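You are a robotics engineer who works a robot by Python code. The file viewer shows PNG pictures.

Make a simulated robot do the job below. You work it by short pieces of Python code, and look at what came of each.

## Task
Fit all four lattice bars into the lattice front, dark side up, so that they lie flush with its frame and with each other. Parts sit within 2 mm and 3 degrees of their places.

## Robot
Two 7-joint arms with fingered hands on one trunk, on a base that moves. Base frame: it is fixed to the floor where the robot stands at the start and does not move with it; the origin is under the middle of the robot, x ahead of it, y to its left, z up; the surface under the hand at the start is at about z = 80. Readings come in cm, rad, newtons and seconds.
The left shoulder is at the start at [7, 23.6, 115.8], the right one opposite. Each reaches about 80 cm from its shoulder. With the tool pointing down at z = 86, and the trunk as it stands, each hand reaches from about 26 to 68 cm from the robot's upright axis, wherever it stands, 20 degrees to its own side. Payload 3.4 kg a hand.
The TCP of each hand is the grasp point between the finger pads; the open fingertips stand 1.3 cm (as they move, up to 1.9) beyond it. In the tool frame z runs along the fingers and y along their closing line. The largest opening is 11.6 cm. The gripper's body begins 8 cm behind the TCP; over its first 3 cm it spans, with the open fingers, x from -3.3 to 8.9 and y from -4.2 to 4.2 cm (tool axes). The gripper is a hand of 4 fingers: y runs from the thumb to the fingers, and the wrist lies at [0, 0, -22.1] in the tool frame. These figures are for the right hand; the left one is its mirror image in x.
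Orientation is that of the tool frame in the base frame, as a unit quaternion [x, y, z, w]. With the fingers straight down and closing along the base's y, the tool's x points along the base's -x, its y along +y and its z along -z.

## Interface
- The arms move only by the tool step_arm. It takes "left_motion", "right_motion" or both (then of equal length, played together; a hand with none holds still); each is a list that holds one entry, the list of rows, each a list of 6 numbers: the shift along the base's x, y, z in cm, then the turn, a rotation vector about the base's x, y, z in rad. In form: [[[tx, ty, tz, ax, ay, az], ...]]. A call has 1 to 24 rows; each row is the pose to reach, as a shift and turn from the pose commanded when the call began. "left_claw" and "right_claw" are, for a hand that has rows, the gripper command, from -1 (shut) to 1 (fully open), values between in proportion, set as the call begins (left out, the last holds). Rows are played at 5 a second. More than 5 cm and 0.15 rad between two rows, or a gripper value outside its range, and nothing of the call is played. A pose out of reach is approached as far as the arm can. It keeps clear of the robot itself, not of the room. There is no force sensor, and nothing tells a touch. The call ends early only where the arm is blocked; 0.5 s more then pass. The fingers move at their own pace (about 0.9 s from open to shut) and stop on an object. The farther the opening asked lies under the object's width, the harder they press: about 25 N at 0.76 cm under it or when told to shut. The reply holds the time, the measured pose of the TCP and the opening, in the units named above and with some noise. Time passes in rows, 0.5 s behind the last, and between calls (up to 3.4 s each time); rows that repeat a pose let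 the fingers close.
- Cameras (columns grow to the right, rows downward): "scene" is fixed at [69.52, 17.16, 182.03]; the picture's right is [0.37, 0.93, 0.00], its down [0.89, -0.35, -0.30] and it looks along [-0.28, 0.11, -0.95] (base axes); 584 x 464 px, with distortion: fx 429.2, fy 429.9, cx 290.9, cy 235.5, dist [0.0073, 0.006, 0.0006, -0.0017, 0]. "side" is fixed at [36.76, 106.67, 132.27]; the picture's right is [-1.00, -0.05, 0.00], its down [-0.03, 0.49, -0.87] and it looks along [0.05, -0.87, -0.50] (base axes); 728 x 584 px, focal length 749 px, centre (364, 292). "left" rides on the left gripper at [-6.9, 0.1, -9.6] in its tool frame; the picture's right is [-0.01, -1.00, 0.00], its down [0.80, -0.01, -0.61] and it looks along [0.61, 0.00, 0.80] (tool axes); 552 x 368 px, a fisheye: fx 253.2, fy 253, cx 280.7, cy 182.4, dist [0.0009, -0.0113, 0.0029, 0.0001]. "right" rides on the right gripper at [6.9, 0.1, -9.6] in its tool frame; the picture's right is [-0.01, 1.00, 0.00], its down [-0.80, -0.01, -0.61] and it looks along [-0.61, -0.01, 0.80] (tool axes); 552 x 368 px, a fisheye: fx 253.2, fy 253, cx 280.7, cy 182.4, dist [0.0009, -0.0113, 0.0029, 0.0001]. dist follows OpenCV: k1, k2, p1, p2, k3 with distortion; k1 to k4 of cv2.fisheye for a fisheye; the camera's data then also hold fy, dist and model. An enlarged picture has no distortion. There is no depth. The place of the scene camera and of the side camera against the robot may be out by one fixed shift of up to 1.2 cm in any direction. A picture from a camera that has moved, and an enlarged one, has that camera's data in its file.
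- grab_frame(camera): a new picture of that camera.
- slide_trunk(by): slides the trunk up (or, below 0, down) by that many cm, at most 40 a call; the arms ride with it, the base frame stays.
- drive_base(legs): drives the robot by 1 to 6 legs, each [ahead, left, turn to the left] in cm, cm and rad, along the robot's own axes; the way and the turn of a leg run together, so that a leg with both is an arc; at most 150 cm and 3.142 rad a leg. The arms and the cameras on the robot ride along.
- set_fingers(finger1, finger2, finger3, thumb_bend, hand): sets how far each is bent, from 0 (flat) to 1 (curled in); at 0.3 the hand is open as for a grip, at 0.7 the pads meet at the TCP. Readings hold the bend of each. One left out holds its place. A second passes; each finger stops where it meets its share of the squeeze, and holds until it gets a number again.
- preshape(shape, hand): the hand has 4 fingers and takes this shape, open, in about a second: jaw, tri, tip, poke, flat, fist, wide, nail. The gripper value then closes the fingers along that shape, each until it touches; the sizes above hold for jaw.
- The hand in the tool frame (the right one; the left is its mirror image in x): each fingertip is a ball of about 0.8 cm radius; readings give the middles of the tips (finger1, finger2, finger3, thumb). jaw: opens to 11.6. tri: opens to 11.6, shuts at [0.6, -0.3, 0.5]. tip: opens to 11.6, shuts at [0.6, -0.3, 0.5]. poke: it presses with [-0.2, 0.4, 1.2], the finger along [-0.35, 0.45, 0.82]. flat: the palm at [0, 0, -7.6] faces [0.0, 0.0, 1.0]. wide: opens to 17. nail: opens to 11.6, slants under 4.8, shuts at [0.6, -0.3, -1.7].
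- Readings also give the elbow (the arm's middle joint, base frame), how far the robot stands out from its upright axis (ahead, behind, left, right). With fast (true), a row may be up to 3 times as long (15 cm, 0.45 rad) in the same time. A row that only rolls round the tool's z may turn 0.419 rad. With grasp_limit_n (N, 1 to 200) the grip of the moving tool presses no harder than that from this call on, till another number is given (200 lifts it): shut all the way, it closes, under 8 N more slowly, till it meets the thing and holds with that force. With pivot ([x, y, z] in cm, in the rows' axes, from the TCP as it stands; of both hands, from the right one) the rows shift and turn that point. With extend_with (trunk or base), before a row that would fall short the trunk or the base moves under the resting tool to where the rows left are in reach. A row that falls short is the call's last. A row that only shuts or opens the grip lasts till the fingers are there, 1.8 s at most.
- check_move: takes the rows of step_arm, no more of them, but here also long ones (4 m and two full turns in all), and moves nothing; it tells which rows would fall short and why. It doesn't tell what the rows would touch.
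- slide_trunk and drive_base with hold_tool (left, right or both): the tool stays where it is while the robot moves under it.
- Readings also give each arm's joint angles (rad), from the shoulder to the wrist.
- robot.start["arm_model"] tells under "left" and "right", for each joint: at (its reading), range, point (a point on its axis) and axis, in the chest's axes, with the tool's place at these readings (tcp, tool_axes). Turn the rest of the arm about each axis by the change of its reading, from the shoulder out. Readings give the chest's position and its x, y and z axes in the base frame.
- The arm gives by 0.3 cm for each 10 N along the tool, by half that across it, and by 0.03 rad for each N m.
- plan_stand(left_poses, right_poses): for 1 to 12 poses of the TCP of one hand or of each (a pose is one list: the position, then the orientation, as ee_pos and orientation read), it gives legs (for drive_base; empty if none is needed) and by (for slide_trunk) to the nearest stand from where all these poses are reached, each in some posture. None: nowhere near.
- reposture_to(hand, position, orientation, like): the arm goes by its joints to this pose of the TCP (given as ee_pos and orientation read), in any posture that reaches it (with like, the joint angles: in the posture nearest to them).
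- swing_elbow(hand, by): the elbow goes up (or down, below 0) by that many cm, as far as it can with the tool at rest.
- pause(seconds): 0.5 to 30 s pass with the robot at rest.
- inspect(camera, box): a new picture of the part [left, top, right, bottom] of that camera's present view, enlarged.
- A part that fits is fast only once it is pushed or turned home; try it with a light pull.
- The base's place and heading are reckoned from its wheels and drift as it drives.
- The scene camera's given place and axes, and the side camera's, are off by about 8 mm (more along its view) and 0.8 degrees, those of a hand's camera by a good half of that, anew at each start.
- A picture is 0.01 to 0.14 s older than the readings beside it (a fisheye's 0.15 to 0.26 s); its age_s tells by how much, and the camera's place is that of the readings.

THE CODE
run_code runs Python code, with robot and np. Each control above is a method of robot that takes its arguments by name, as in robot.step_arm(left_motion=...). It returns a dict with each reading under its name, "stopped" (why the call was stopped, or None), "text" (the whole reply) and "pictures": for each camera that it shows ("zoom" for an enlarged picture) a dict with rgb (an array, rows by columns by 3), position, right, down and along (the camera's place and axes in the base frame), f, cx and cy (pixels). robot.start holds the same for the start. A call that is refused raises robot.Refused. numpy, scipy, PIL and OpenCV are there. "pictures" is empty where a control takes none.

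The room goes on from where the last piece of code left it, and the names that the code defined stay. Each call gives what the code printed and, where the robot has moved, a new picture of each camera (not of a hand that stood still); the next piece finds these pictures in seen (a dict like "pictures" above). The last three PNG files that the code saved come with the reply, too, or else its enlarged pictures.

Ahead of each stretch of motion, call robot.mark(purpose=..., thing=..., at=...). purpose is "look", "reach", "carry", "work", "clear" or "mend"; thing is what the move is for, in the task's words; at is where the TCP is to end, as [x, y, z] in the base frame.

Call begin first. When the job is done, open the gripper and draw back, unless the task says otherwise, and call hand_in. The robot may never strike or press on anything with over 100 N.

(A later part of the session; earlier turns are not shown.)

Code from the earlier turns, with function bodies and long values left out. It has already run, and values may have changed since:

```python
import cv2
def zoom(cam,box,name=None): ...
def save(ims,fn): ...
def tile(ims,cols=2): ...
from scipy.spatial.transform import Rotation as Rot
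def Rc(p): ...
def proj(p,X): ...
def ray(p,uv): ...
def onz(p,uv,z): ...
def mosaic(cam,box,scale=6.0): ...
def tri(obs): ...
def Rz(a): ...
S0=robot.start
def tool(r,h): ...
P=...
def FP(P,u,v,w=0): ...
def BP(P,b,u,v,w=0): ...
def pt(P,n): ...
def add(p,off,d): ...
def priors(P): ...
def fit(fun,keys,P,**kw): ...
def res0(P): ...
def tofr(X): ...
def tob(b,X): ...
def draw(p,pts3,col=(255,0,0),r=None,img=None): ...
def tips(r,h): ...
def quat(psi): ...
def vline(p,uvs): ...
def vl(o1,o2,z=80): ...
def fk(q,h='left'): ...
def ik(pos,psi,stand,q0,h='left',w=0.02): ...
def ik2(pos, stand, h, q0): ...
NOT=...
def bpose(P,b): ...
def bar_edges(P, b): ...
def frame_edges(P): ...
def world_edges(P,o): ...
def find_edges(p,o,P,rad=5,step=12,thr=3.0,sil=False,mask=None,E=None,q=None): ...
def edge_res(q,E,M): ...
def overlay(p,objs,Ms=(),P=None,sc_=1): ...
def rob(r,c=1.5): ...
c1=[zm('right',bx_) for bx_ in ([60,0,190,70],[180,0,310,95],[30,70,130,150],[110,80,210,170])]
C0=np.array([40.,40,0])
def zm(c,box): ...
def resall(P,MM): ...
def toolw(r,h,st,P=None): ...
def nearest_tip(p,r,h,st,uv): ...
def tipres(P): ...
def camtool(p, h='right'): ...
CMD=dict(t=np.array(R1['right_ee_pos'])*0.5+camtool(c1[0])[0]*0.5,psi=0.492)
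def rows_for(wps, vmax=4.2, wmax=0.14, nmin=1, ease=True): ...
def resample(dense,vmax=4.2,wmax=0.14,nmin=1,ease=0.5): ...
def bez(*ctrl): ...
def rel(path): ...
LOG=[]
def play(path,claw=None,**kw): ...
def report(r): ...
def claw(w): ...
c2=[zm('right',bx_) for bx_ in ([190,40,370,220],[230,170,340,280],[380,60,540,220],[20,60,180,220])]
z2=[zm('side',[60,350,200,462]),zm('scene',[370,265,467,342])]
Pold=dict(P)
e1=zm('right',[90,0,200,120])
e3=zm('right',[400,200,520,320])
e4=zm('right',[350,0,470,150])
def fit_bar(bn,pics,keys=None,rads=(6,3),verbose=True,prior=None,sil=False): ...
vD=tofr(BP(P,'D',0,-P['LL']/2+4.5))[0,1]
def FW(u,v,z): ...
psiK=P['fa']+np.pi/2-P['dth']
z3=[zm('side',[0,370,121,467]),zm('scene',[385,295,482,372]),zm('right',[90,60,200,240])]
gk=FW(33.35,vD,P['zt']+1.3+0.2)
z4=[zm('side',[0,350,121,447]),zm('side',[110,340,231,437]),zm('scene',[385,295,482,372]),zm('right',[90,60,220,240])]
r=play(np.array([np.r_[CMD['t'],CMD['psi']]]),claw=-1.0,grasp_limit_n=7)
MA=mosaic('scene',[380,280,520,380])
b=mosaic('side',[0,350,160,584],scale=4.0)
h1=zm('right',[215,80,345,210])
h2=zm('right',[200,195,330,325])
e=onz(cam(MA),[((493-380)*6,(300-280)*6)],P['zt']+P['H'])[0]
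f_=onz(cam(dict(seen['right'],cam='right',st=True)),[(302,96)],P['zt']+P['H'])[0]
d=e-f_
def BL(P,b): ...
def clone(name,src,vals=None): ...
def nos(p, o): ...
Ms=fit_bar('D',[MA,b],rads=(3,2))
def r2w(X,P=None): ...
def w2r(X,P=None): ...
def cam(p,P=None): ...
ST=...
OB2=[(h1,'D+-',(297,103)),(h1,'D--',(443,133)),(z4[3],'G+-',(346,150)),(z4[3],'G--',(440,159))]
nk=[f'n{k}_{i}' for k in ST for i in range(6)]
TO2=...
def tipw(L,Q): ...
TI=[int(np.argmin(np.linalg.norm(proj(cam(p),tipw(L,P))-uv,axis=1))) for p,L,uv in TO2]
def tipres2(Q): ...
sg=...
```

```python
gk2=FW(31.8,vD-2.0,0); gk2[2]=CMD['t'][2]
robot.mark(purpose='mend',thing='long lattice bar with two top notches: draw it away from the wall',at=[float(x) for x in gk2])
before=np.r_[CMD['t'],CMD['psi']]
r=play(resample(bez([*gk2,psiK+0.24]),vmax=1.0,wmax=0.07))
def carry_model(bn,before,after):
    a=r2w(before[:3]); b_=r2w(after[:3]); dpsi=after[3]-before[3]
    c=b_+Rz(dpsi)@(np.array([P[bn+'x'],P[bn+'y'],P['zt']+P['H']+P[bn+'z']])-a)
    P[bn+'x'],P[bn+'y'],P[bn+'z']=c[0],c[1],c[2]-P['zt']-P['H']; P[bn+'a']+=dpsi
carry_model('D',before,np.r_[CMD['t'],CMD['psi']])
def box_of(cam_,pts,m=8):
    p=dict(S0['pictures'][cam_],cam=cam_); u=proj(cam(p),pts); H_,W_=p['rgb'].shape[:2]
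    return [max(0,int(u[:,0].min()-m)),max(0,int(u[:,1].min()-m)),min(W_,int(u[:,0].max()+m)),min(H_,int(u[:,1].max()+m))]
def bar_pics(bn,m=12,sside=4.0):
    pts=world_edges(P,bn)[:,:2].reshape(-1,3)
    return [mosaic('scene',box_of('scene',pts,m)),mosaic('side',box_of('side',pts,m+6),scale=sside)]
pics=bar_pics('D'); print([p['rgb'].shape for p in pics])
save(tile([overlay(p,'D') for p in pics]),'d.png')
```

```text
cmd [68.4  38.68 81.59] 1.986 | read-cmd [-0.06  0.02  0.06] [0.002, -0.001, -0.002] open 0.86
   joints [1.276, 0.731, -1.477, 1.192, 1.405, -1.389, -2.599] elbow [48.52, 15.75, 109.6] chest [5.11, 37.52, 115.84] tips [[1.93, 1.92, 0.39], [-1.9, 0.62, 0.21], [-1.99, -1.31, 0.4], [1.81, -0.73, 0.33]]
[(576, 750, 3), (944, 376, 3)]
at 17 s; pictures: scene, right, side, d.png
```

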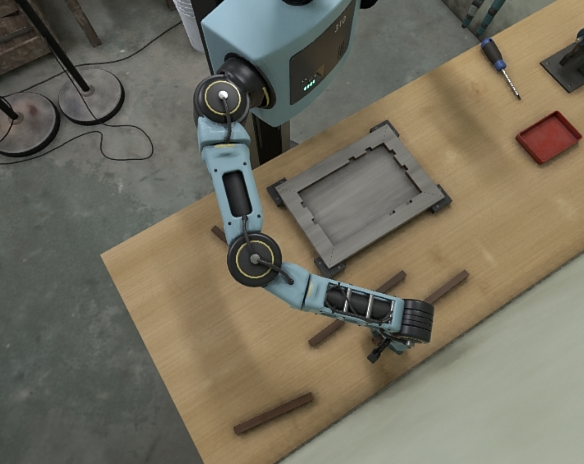

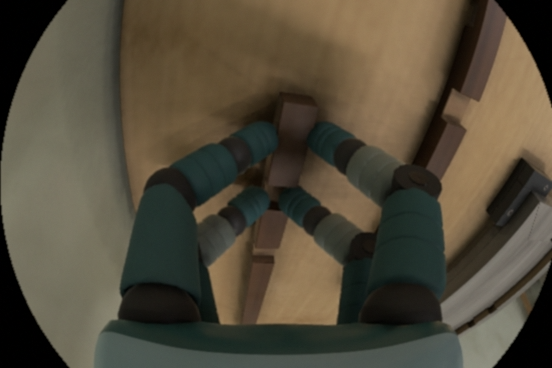

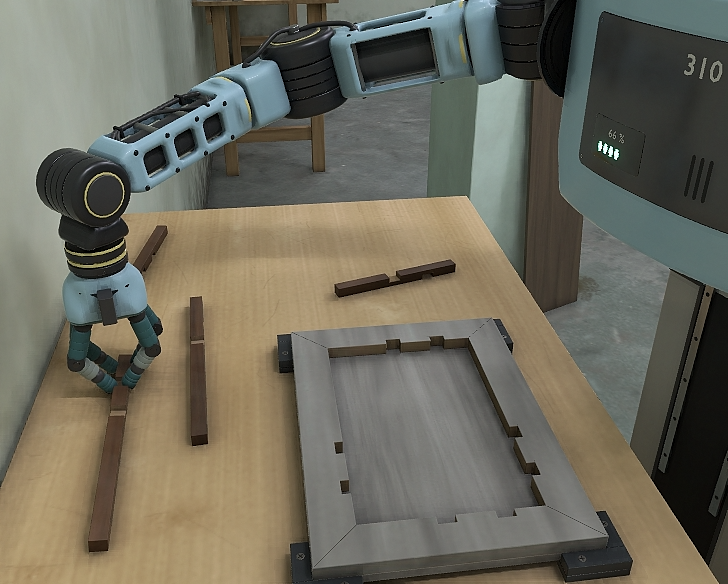

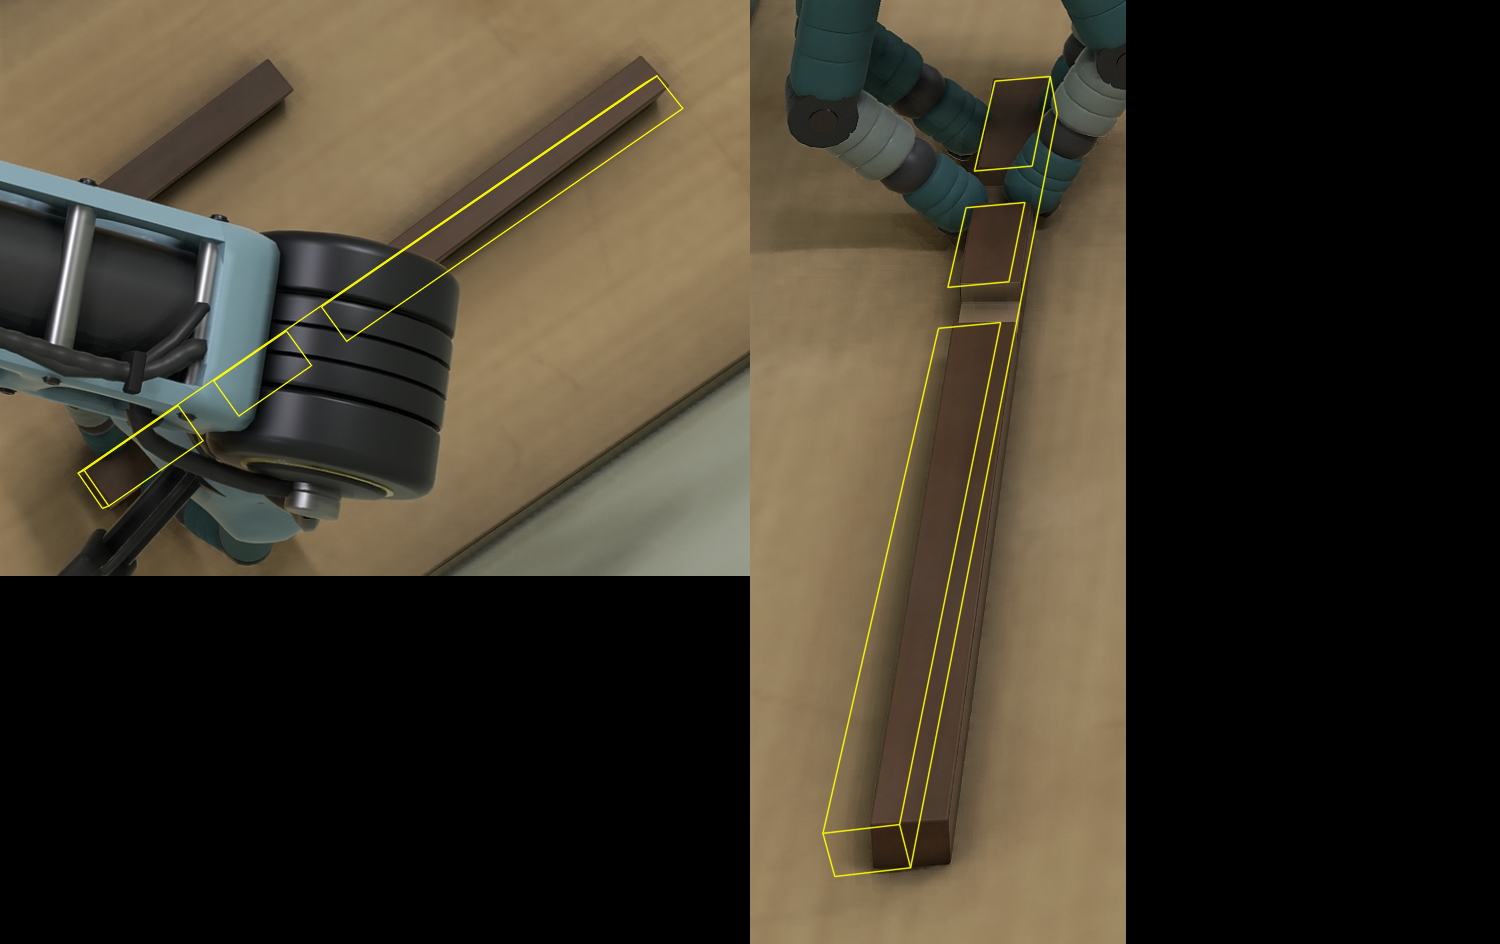

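```python
e=onz(cam(pics[0]),[(654,72)],P['zt']+P['H'])[0]; f_=BP(P,'D',0,-P['LL']/2)
d=e-f_; P['Dx'],P['Dy']=((e+f_)/2)[:2]; P['Da']=float(np.arctan2(-d[0],d[1])); P['Dz']=0.; print(P['Dx'],P['Dy'],P['Da'],np.linalg.norm(d))
ZG=P['zt']+1.3+0.15   # world height of the TCP at a grasp
def grasp_pose(bn,yloc,dpsi):
    X=BP(P,bn,0,yloc); X[2]=ZG; return np.r_[w2r(X),P[bn+'a']+dpsi-P['dth']]
g=grasp_pose('D',0.3,np.pi/2); print(g)
robot.mark(purpose='reach',thing='long lattice bar with two top notches',at=[float(x) for x in g[:3]])
c0=np.r_[CMD['t'],CMD['psi']]
path=np.vstack([[c0],resample(bez(c0+[0,0,2.5,-0.1],g+[0,0,2.5,0],g+[0,0,1.6,0]),vmax=2.5,wmax=0.08)])
r=play(path,claw=claw(3.4),grasp_limit_n=200)
pics=bar_pics('D'); hs=[zm('right',[215,0,345,130]),zm('right',[215,190,345,320])]
Ms=fit_bar('D',pics,rads=(8,4,2))
tp=tipw(LOG[-1],P)
save(tile([draw(p,tp,r=0.8,img=overlay(p,'D')) for p in pics+hs],4),'d.png')
print(grasp_pose('D',0.3,np.pi/2))
```

```text
65.4654132223244 49.47174713980735 0.2395587960100235 28.19816863138002
[65.64 48.96 81.46  1.8 ]
cmd [65.64 48.96 83.06] 1.7998 | read-cmd [-0.19 -0.02  0.14] [0.0, 0.0, -0.001] open 3.39
   joints [1.332, 0.45, -1.487, 1.04, 1.395, -1.44, -2.286] elbow [48.47, 23.33, 109.75] chest [5.07, 37.46, 115.78] tips [[1.91, 2.42, 0.5], [-1.93, 2.45, 0.47], [-1.88, -2.55, 0.31], [1.79, -2.56, 0.47]]
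D {'Dx': (65.5684, 0.0019), 'Dy': (49.5204, 0.0044), 'Da': (0.2413, 0.0002)} [('scene', 75, 0.45), ('side', 179, 0.43)]
[65.74 49.01 81.46  1.8 ]
at 20 s; pictures: scene, right, side
```

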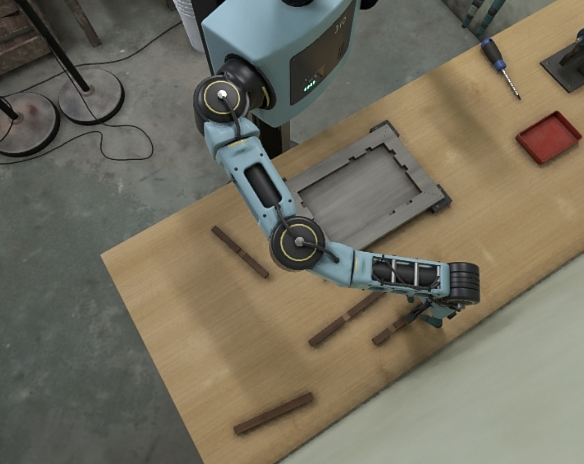

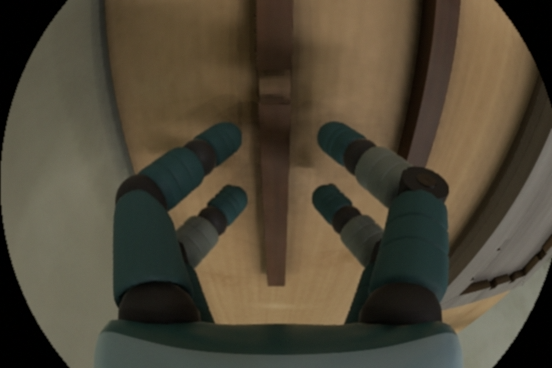

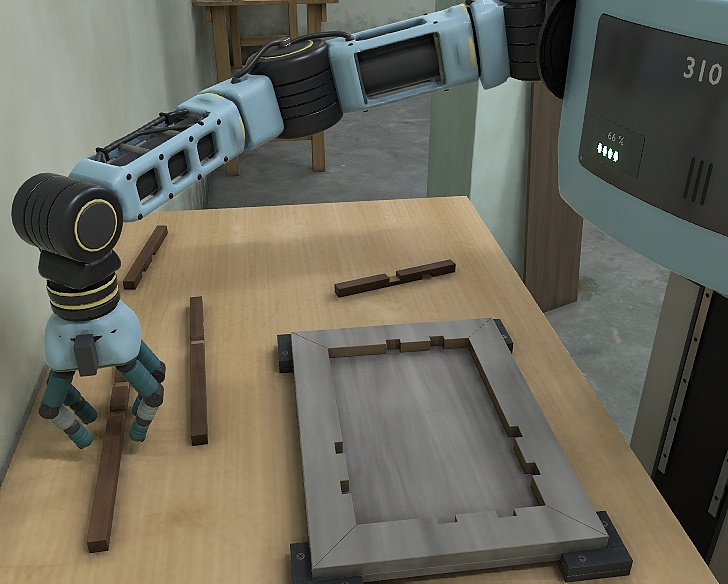

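View /workdir/runs/start0/d.png

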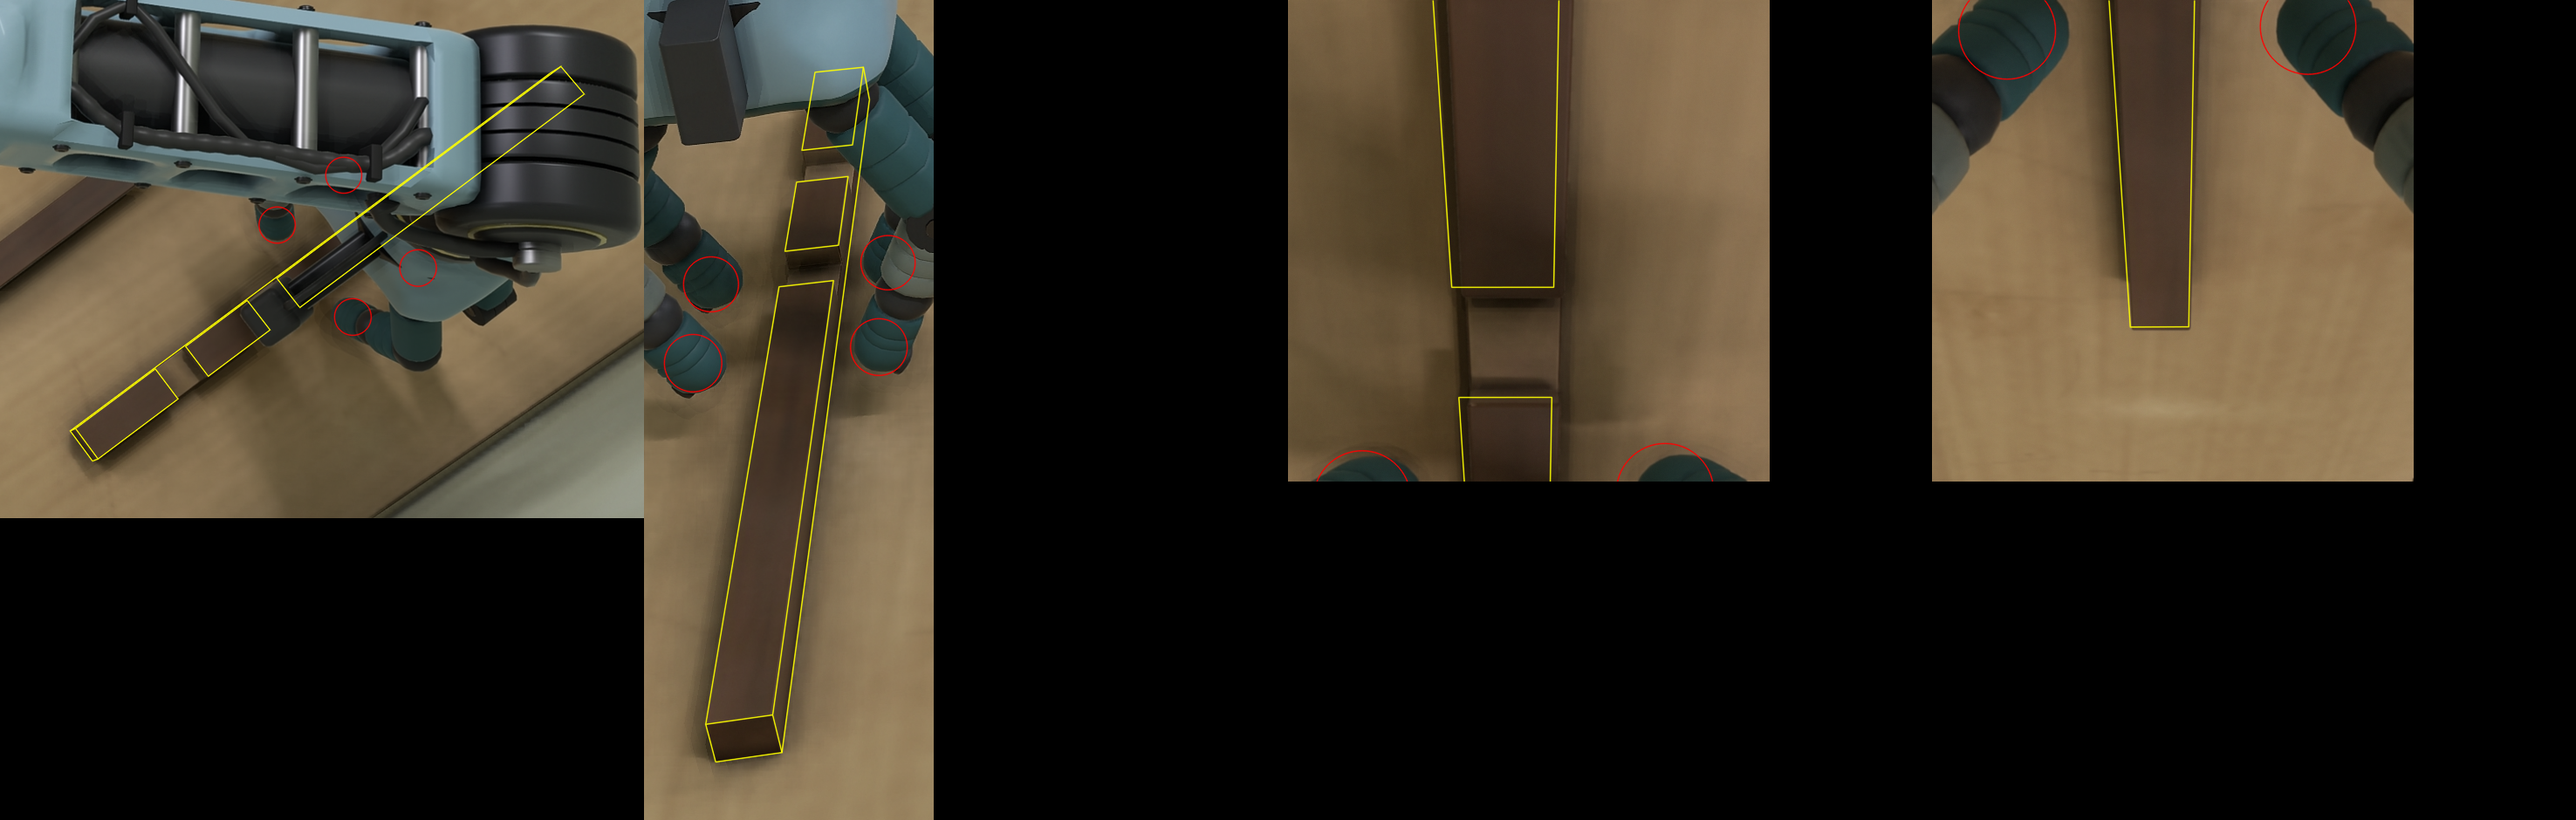

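```python
ZG=P['zt']+1.3+0.1
g=grasp_pose('D',0.3,np.pi/2)+[0.12,0,0,0]
robot.mark(purpose='reach',thing='long lattice bar with two top notches',at=[float(x) for x in g[:3]])
r=play(resample(bez(g),vmax=1.2))
r=play(np.array([g]),claw=-1.0,grasp_limit_n=15)
print(r['time'],r['right_bend'])
pics=bar_pics('D')
Ms=fit_bar('D',pics,keys=['D'+k for k in 'xyazrp'],rads=(6,3,2))
hs=[zm('right',[215,90,345,220]),zm('right',[215,190,345,320])]
cnt=[0]
def show(ims,cols=2):
    cnt[0]+=1; save(tile(ims,cols),f'v{cnt[0]}.png')
tp=tipw(LOG[-1],P)
show([draw(p,tp,r=0.8,img=overlay(p,'D')) for p in [zm('side',[50,380,171,477])]+hs],3)
```

```text
cmd [65.86 49.01 81.41] 1.8016 | read-cmd [-0.04  0.05  0.14] [-0.002, 0.001, -0.003] open 3.39
   joints [1.306, 0.421, -1.491, 0.979, 1.384, -1.412, -2.314] elbow [48.61, 24.37, 109.19] chest [5.07, 37.47, 115.78] tips [[1.91, 2.42, 0.5], [-1.93, 2.45, 0.47], [-1.88, -2.55, 0.31], [1.79, -2.56, 0.47]]
cmd [65.86 49.01 81.41] 1.8016 | read-cmd [-0.03  0.07  0.11] [-0.001, -0.002, -0.003] open 1.31
   joints [1.304, 0.421, -1.491, 0.979, 1.382, -1.41, -2.314] elbow [48.61, 24.37, 109.19] chest [5.08, 37.46, 115.78] tips [[1.85, 1.31, 0.38], [-1.89, 1.17, 0.4], [-1.95, -1.35, 0.46], [1.88, -1.24, 0.41]]
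22.9 [0.66, 0.67, 0.66, 0.66]
D {'Dx': (65.543, 0.0047), 'Dy': (49.5131, 0.0071), 'Da': (0.2302, 0.0005), 'Dz': (0.0794, 0.0082), 'Dr': (-0.0143, 0.0082), 'Dp': (-0.0053, 0.0008)} [('scene', 36, 0.61), ('side', 58, 0.75)]
at 23 s; pictures: scene, right, side
```

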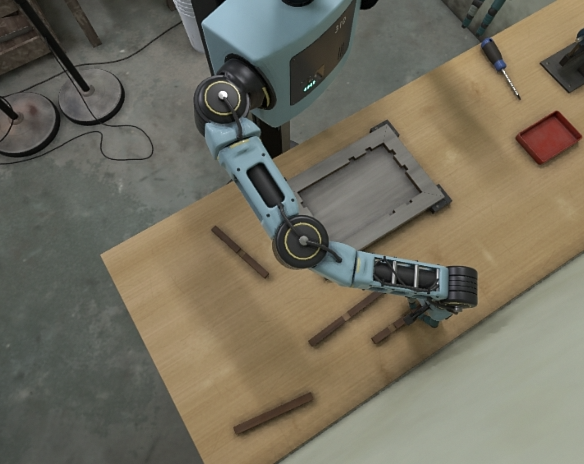

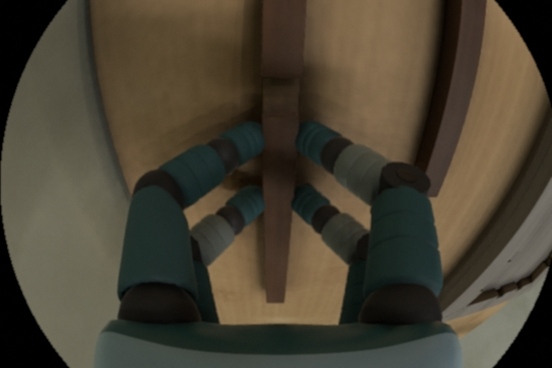

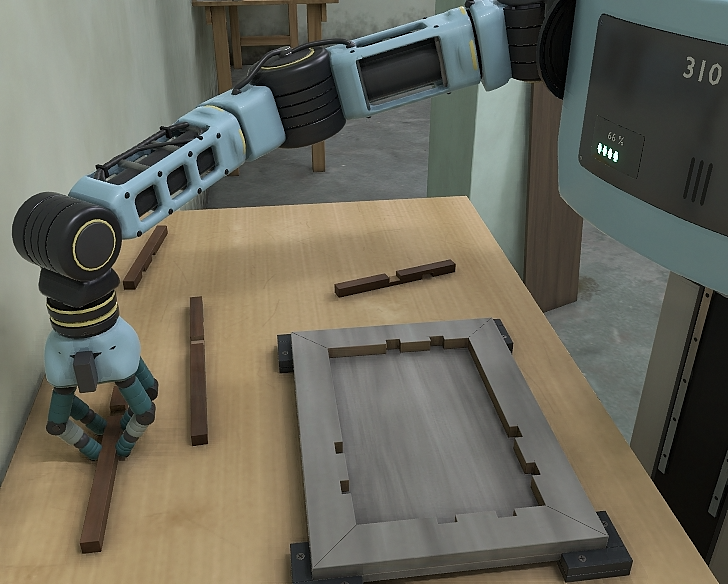

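```python
P.update(Dz=0.05,Dr=0.,Dp=0.,Da=0.19)
Ms=fit_bar('D',pics,keys=['D'+k for k in 'xya'],rads=(16,10,5))
Ms=fit_bar('D',pics,keys=['D'+k for k in 'xyazrp'],rads=(5,3,2))
zz=zm('side',[50,380,171,477])
save(tile([overlay(p,'D',[M]) for p,M,_ in Ms],2),'a.png')
save(tile([draw(p,tp,r=0.8,img=overlay(p,'D')) for p in [zz]+hs],2),'b.png')
```

```text
D {'Dx': (65.6875, 0.0025), 'Dy': (49.5652, 0.0051), 'Da': (0.2098, 0.0002)} [('scene', 51, 0.63), ('side', 160, 0.33)]
D {'Dx': (65.6898, 0.0039), 'Dy': (49.5499, 0.0071), 'Da': (0.2093, 0.0003), 'Dz': (0.0693, 0.0079), 'Dr': (0.0022, 0.0028), 'Dp': (-0.0034, 0.0007)} [('scene', 40, 0.4), ('side', 151, 0.26)]
at 23 s; pictures: a.png, b.png
```

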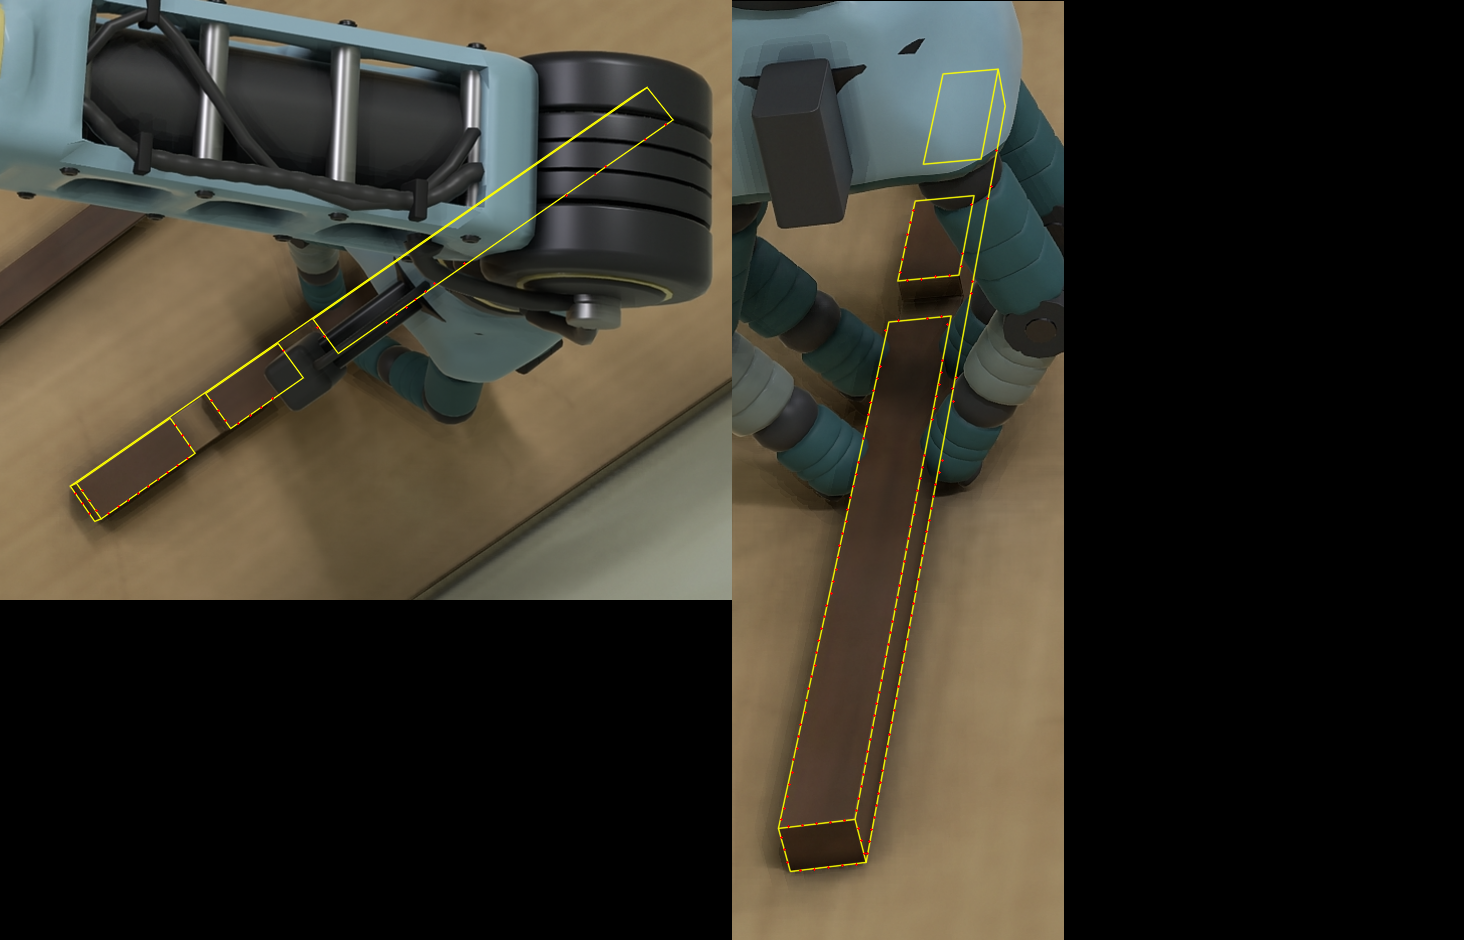

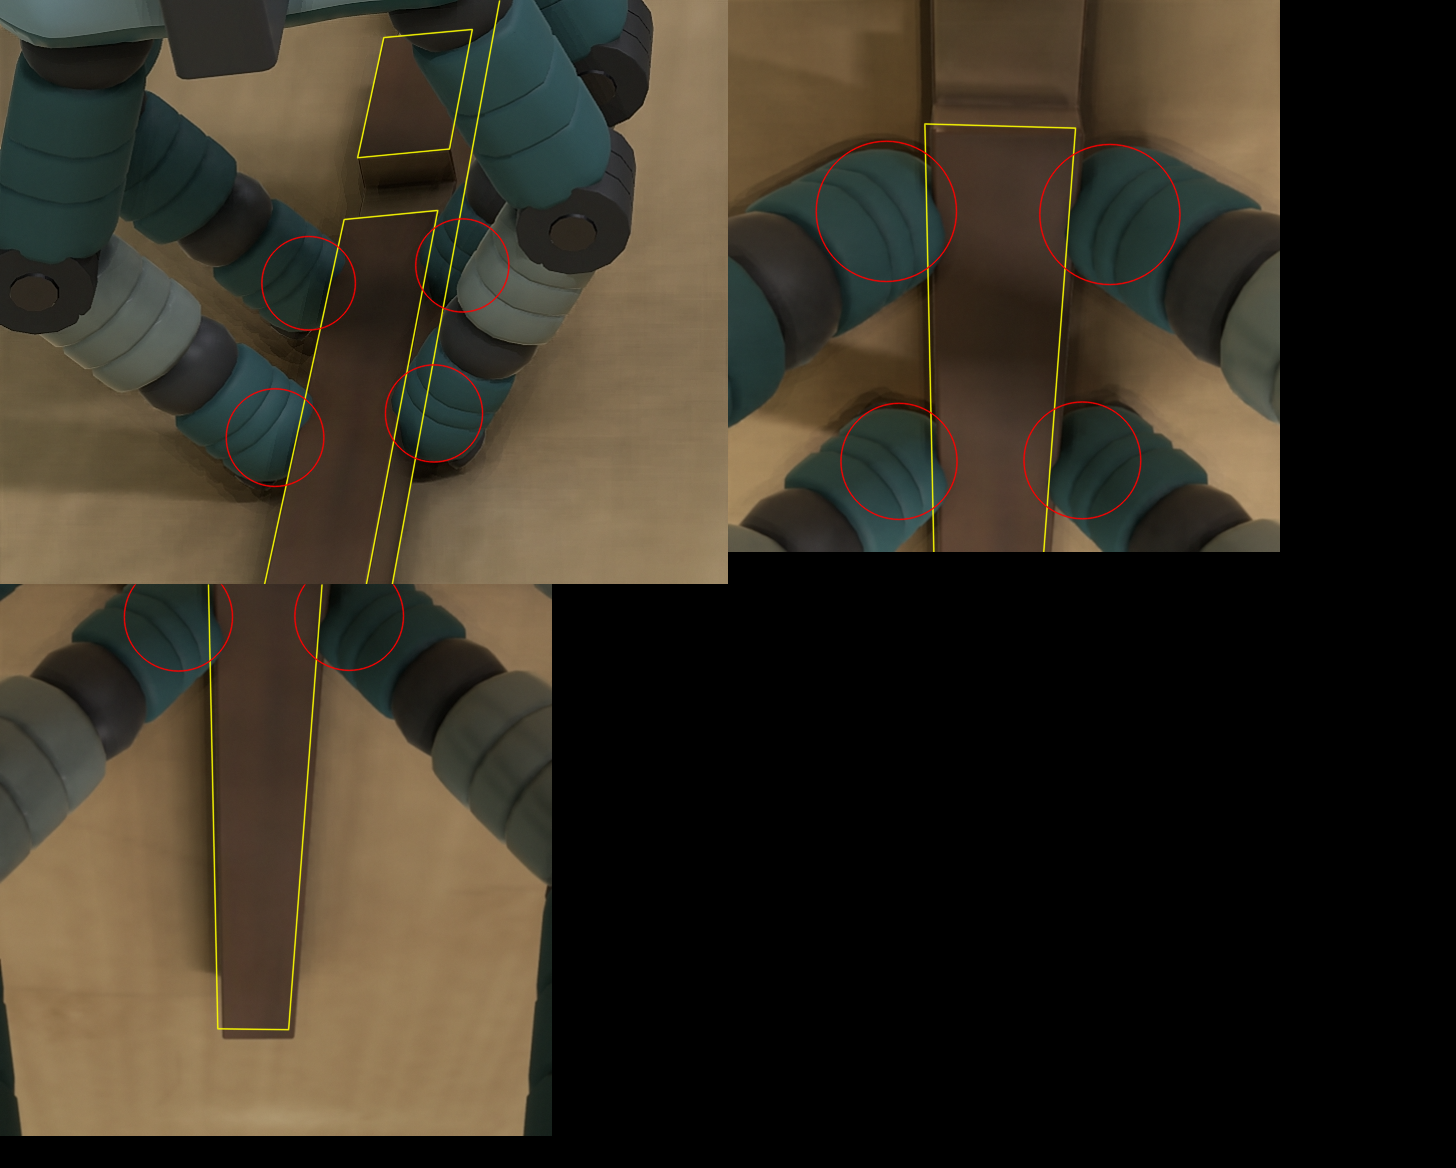

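```python
def target_cmd(bn,u,v,yaw,lift):
    # commanded pose that puts the held bar's top centre at (u,v), 'lift' cm over the frame's top
    X=FP(P,u,v,lift); B=bpose(P,bn)[0]; dpsi=P['fa']+yaw-P[bn+'a']
    tw=X+Rz(dpsi)@(r2w(CMD['t'])-B); return np.r_[w2r(tw),CMD['psi']+dpsi]
def sstep(x): x=np.clip(x,0,1); return x*x*(3-2*x)
def carry_path(T,n,zc,r0=1,xy0=1,xy1=None,nup=3,ndown=4):
    c=np.r_[CMD['t'],CMD['psi']]; i=np.arange(1,n+1); xy1=xy1 or n-1
    s=sstep((i-xy0)/(xy1-xy0))
    wv=np.clip(np.minimum((i-r0)/2.0,(n+1-i)/2.0),0,1); a=np.cumsum(wv)/wv.sum()
    z=c[2]+(zc-c[2])*np.sin(np.clip(i/nup,0,1)*np.pi/2)+(T[2]-zc)*sstep((i-(n-ndown))/ndown)
    return np.stack([c[0]+(T[0]-c[0])*s,c[1]+(T[1]-c[1])*s,z,c[3]+(T[3]-c[3])*a],1)
T=target_cmd('D',P['u1'],0,-np.pi,P['H']+0.6); print(T)
path=carry_path(T,24,87.0,r0=1,xy0=0,xy1=22)
print(np.abs(np.diff(path,axis=0)).max(0))
for w_ in path[:12]:
    ang=P['Da']+w_[3]-CMD['psi']-P['fa']; print(round(tofr(r2w(w_[:3]))[0,0]+14.5*abs(np.sin(ang))+0.8,1),end=' ')
print(robot.check_move(right_motion=[rel(path)])['text'])
```

```text
[30.19 45.6  84.98 -1.36]
[2.43 0.23 2.05 0.14]
32.0 31.8 32.9 33.6 34.0 33.9 33.5 32.7 31.5 30.0 28.2 26.1 right hand would fall short: row 24 (row 24: joint 7 at its end (1 is at the shoulder); short by 0.2 cm and 1.047 rad; another posture of the arm reaches the last pose; with extend_with the robot looks for a place from which the rows are in reach)
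right fingertips at the last pose, as now bent (base frame): [[31.0, 47.7, 84.6], [31.7, 44.0, 84.6], [29.1, 43.4, 84.6], [28.4, 47.1, 84.6]]
at 23 s; pictures: scene, side
```

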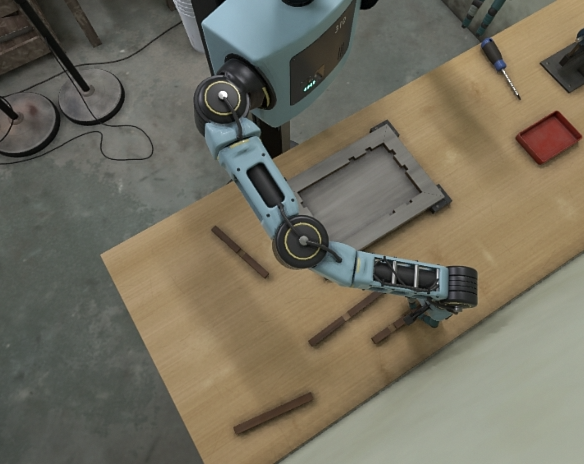

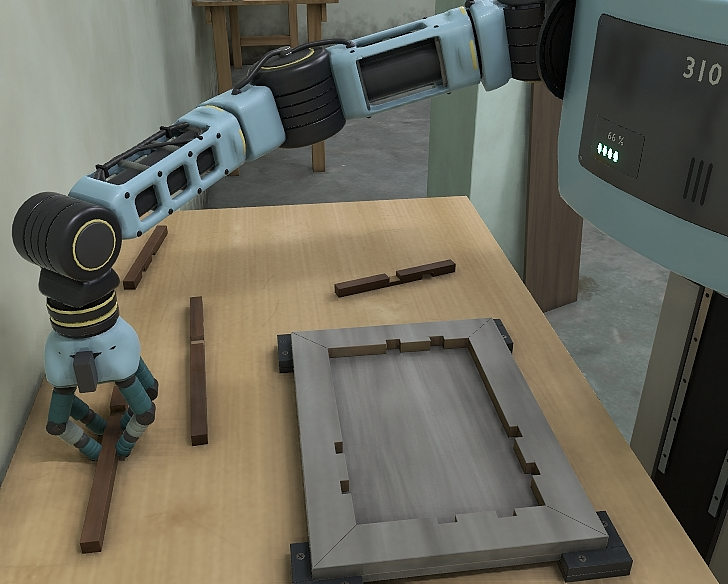

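```python
def rel(path): return [[float(x) for x in np.r_[w[:3]-CMD['t'],0,0,w[3]-CMD['psi']]] for w in path]
tx=robot.check_move(right_motion=[rel(path)])['text']; print(tx)
if tx.startswith('every row'):
    robot.mark(purpose='carry',thing='long lattice bar with two top notches',at=[float(x) for x in T[:3]-[0,0,1.93]])
    before=np.r_[CMD['t'],CMD['psi']]
    r=play(path); carry_model('D',before,np.r_[CMD['t'],CMD['psi']])
    pics=bar_pics('D',sside=6.0); hs=[zm('right',[215,90,345,220]),zm('right',[235,240,325,330])]
    save(overlay(pics[0],'DF'),'a.png'); save(overlay(pics[1],'DF'),'b.png'); save(tile([overlay(p,'DF') for p in hs]),'c.png')
```

```text
every row is in reach
right fingertips at the last pose, as now bent (base frame): [[31.0, 47.7, 84.6], [31.7, 44.0, 84.6], [29.1, 43.4, 84.6], [28.4, 47.1, 84.6]]
cmd [30.19 45.6  84.98] -1.3605 | read-cmd [-0.14 -0.06  0.06] [-0.003, 0.003, -0.001] open 1.31
   joints [0.993, 0.522, -1.452, 2.33, 1.084, -1.775, 2.011] elbow [46.13, 19.91, 102.44] chest [5.0, 37.51, 115.9] tips [[1.85, 1.31, 0.38], [-1.89, 1.17, 0.4], [-1.95, -1.35, 0.46], [1.88, -1.24, 0.41]]
at 28 s; pictures: scene, right, side, a.png, b.png, c.png
```

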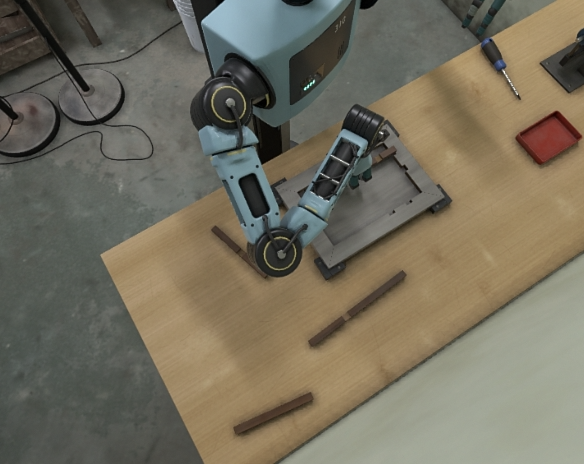

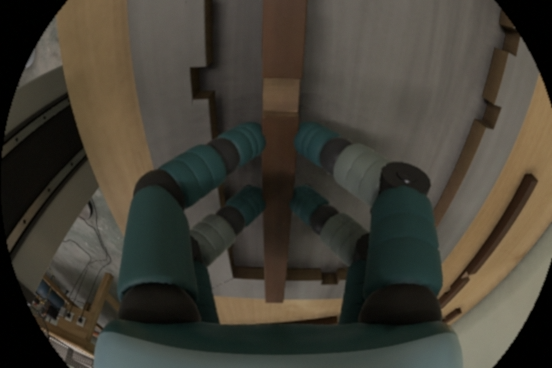

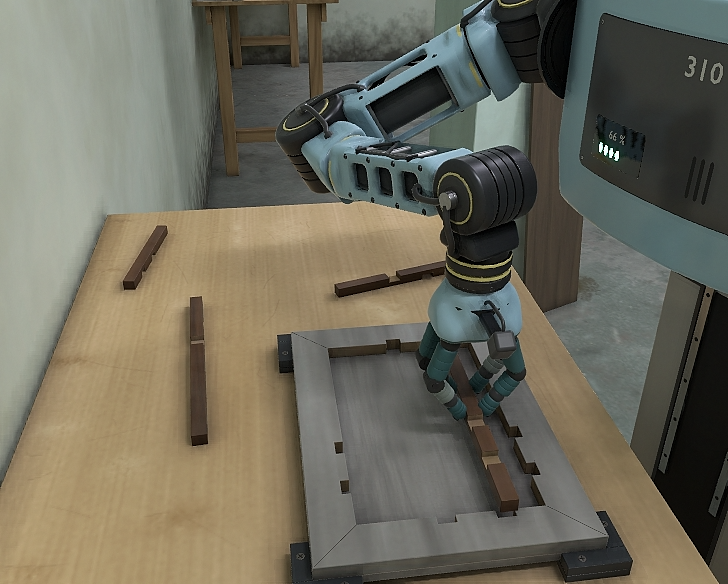

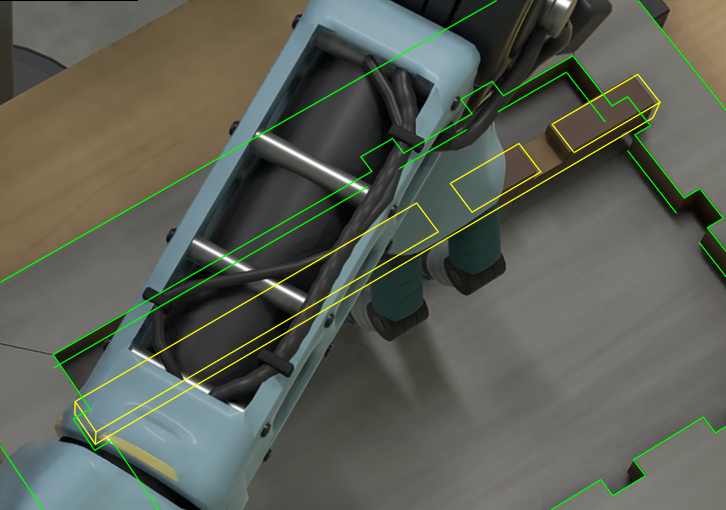

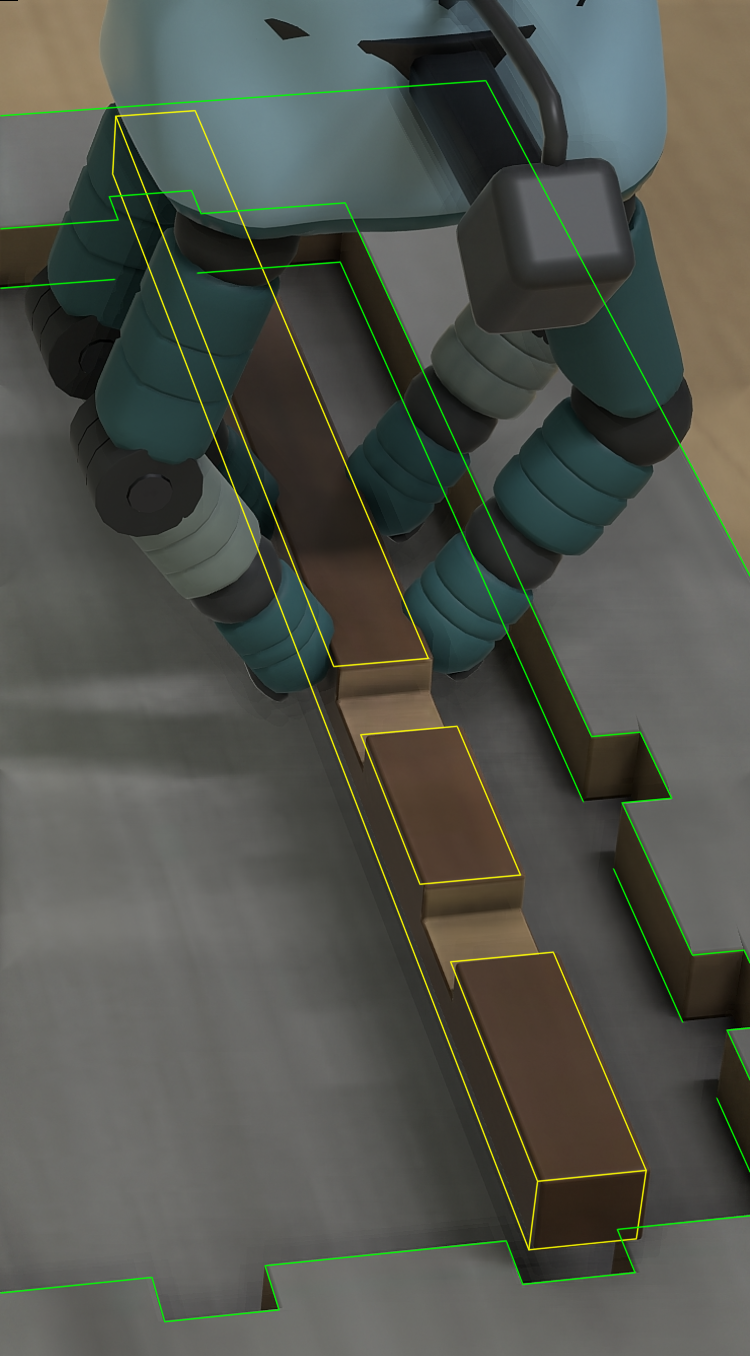

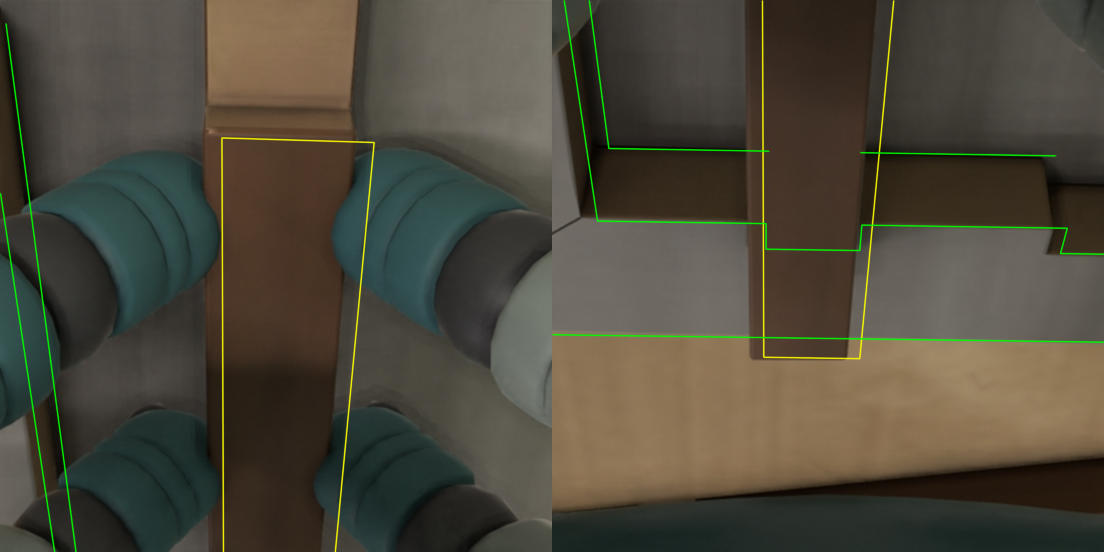

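```python
def hull_mask(p,q,bars,grow=5):
    m=np.zeros(p['rgb'].shape[:2],np.uint8)
    for bn in bars:
        t,R=bpose(P,bn); L=BL(P,bn)/2
        pts=np.array([[a*P['W']/2,y,z] for a in(-1,1) for y in np.linspace(-L,L,15) for z in (0,-P['H'])])@R.T+t
        pts=pts[(pts-q['position'])@q['along']>2]
        if len(pts)<3: continue
        u=np.clip(proj(q,pts),-2e4,2e4).astype(np.int32); cv2.fillConvexPoly(m,cv2.convexHull(u),1)
    return cv2.dilate(m,np.ones((2*grow+1,2*grow+1),np.uint8))>0
def robot_mask(p):
    if '_rm' not in p:
        im=cv2.GaussianBlur(p['rgb'].astype(np.float32),(0,0),1.5); R_,G_,B_=im[...,0],im[...,1],im[...,2]
        m=((G_-R_)>0.10*G_+2).astype(np.uint8); m=cv2.morphologyEx(m,cv2.MORPH_OPEN,np.ones((3,3),np.uint8))
        m=cv2.morphologyEx(m,cv2.MORPH_CLOSE,cv2.getStructuringElement(cv2.MORPH_ELLIPSE,(91,91)))
        p['_rm']=cv2.dilate(m,np.ones((15,15),np.uint8))>0
        p['_br']=cv2.dilate((((R_-G_)>0.12*R_)&(R_>B_)).astype(np.uint8),np.ones((7,7),np.uint8))>0
    return p['_rm']
def edges_for(p,o,rad,others=()):
    q=cam(p); rm=robot_mask(p)
    M=find_edges(p,o,P,rad=rad,step=10,thr=2.5)
    if not len(M): return M
    x,y=M[:,1].round().astype(int),M[:,2].round().astype(int)
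    if o=='F':
        E=frame_edges(P); top=np.abs(E[M[:,0].astype(int),0,2])<1e-6
        ok=top&~rm[y,x]&~hull_mask(p,q,others)[y,x]
    else:
        im=p['rgb'].astype(float); teal=cv2.dilate(((im[...,1]-im[...,0])>0.12*im[...,1]+3).astype(np.uint8),np.ones((9,9),np.uint8))>0
        ok=p['_br'][y,x]&~teal[y,x]
    return M[ok]
SID=[10]
def hand_pics(boxes):
    SID[0]+=1; ps=[zm('right',bx_) for bx_ in boxes]
    for p in ps: p['sid']=SID[0]
    for i in range(6): P[f'n{SID[0]}_{i}']=0.
    return ps
def measure(bn,pics,hs,others=(),rads=(14,8,4,2.5),hrads=None,free=True):
    sid=hs[0]['sid'] if hs else None; nk=[f'n{sid}_{i}' for i in range(6)] if hs else []
    bk=[bn+k for k in 'xyazrp']; P0=dict(P)
    for j,rad in enumerate(rads):
        MM=[]
        for p in pics: MM.append((p,bn,edges_for(p,bn,rad),0.7))
        for p in hs:
            rr=rad*1.6
            MM.append((p,bn,edges_for(p,bn,rr),1.5)); MM.append((p,'F',edges_for(p,'F',rr,[bn]+list(others)),1.5))
        MM=[m for m in MM if len(m[2])]; EF=world_edges(P,'F'); k_=max(1,rad/4)
        def f(Q):
            E={bn:world_edges(Q,bn),'F':EF}
            return np.concatenate([rob(edge_res(cam(p,Q),E[o],M)/s_/k_) for p,o,M,s_ in MM]+[[Q[k]/(0.15 if int(k[-1])<3 else 0.005) for k in nk],[Q[bn+'r']/0.03,Q[bn+'p']/0.02]])
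        s,sg=fit(f,bk+nk,P)
    print([(p['cam'],o,len(M),round(float(np.median(np.abs(edge_res(cam(p),world_edges(P,o),M)))),2)) for p,o,M,_ in MM])
    print('station',np.round([P[k] for k in nk],3).tolist(),'sig',{k:round(float(sg[k]),4) for k in bk})
    state(bn); return MM
GOAL={'D':('u1',None,-np.pi),'C':('u2',None,-np.pi),'B':(None,'v2',-np.pi/2),'A':(None,'v1',np.pi/2)}
def goal(bn):
    u,v,a=GOAL[bn]; return (P[u] if u else 0.),(P[v] if v else 0.),a
def state(bn):
    t,R=bpose(P,bn); u,v,a=goal(bn); L=BL(P,bn)/2
    for s_ in (-1,0,1):
        X=tofr(t+R@np.array([0,s_*L,0]))[0]; G=np.array([u,v,0])+Rz(a)@np.array([0,s_*L,0])
        print('  at',G[:2],'top off (u,v,z) mm',np.round((X-G)*10,2))
    print('  yaw off',round(P[bn+'a']-P['fa']-a,4),'roll',round(P[bn+'r'],4),'pitch',round(P[bn+'p'],4))
def show_meas(MM,bn,fn='a.png',cols=3,sel=None):
    ps=[]
    for m in MM:
        if not any(m[0] is p for p in ps): ps.append(m[0])
    if sel: ps=[p for p in ps if p['cam'] in sel]
    save(tile([overlay(p,'',[m[2] for m in MM if m[0] is p]) for p in ps],cols),fn)
HB=[[215,0,345,130],[235,240,325,330],[200,235,365,330],[130,0,250,130],[430,0,545,150],[425,130,530,240]]
hs=hand_pics(HB)
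P[f'n{SID[0]}_0']=0.19
MMd=measure('D',pics,hs)
show_meas(MMd,'D','a.png',3,['right']); show_meas(MMd,'D','b.png',2,['scene','side'])
for p in pics:
    M=edges_for(p,'F',2.5,['D']); print(p['cam'],len(M),np.median(np.abs(edge_res(cam(p),world_edges(P,'F'),M))))
```

```text
[('scene', 'D', 41, 0.52), ('side', 'D', 220, 0.48), ('right', 'D', 96, 1.05), ('right', 'F', 17, 0.62), ('right', 'D', 76, 0.82), ('right', 'F', 78, 0.75), ('right', 'D', 59, 0.48), ('right', 'F', 71, 0.66), ('right', 'F', 113, 0.78), ('right', 'D', 14, 2.37), ('right', 'F', 82, 0.75), ('right', 'F', 110, 1.11)]
station [0.003, 0.145, 0.184, 0.001, 0.004, -0.007] sig {'Dx': 0.0024, 'Dy': 0.0074, 'Da': 0.0002, 'Dz': 0.0066, 'Dr': 0.0018, 'Dp': 0.0004}
  at [-4.6  14.09] top off (u,v,z) mm [-2.02 -2.4  16.74]
  at [-4.6  0. ] top off (u,v,z) mm [-1.43 -2.39 17.54]
  at [ -4.6  -14.09] top off (u,v,z) mm [-0.85 -2.39 18.35]
  yaw off 0.0042 roll 0.0029 pitch 0.0057
scene 91 0.33365713059902546
side 175 0.4208071604371195
at 28 s; pictures: a.png, b.png
```

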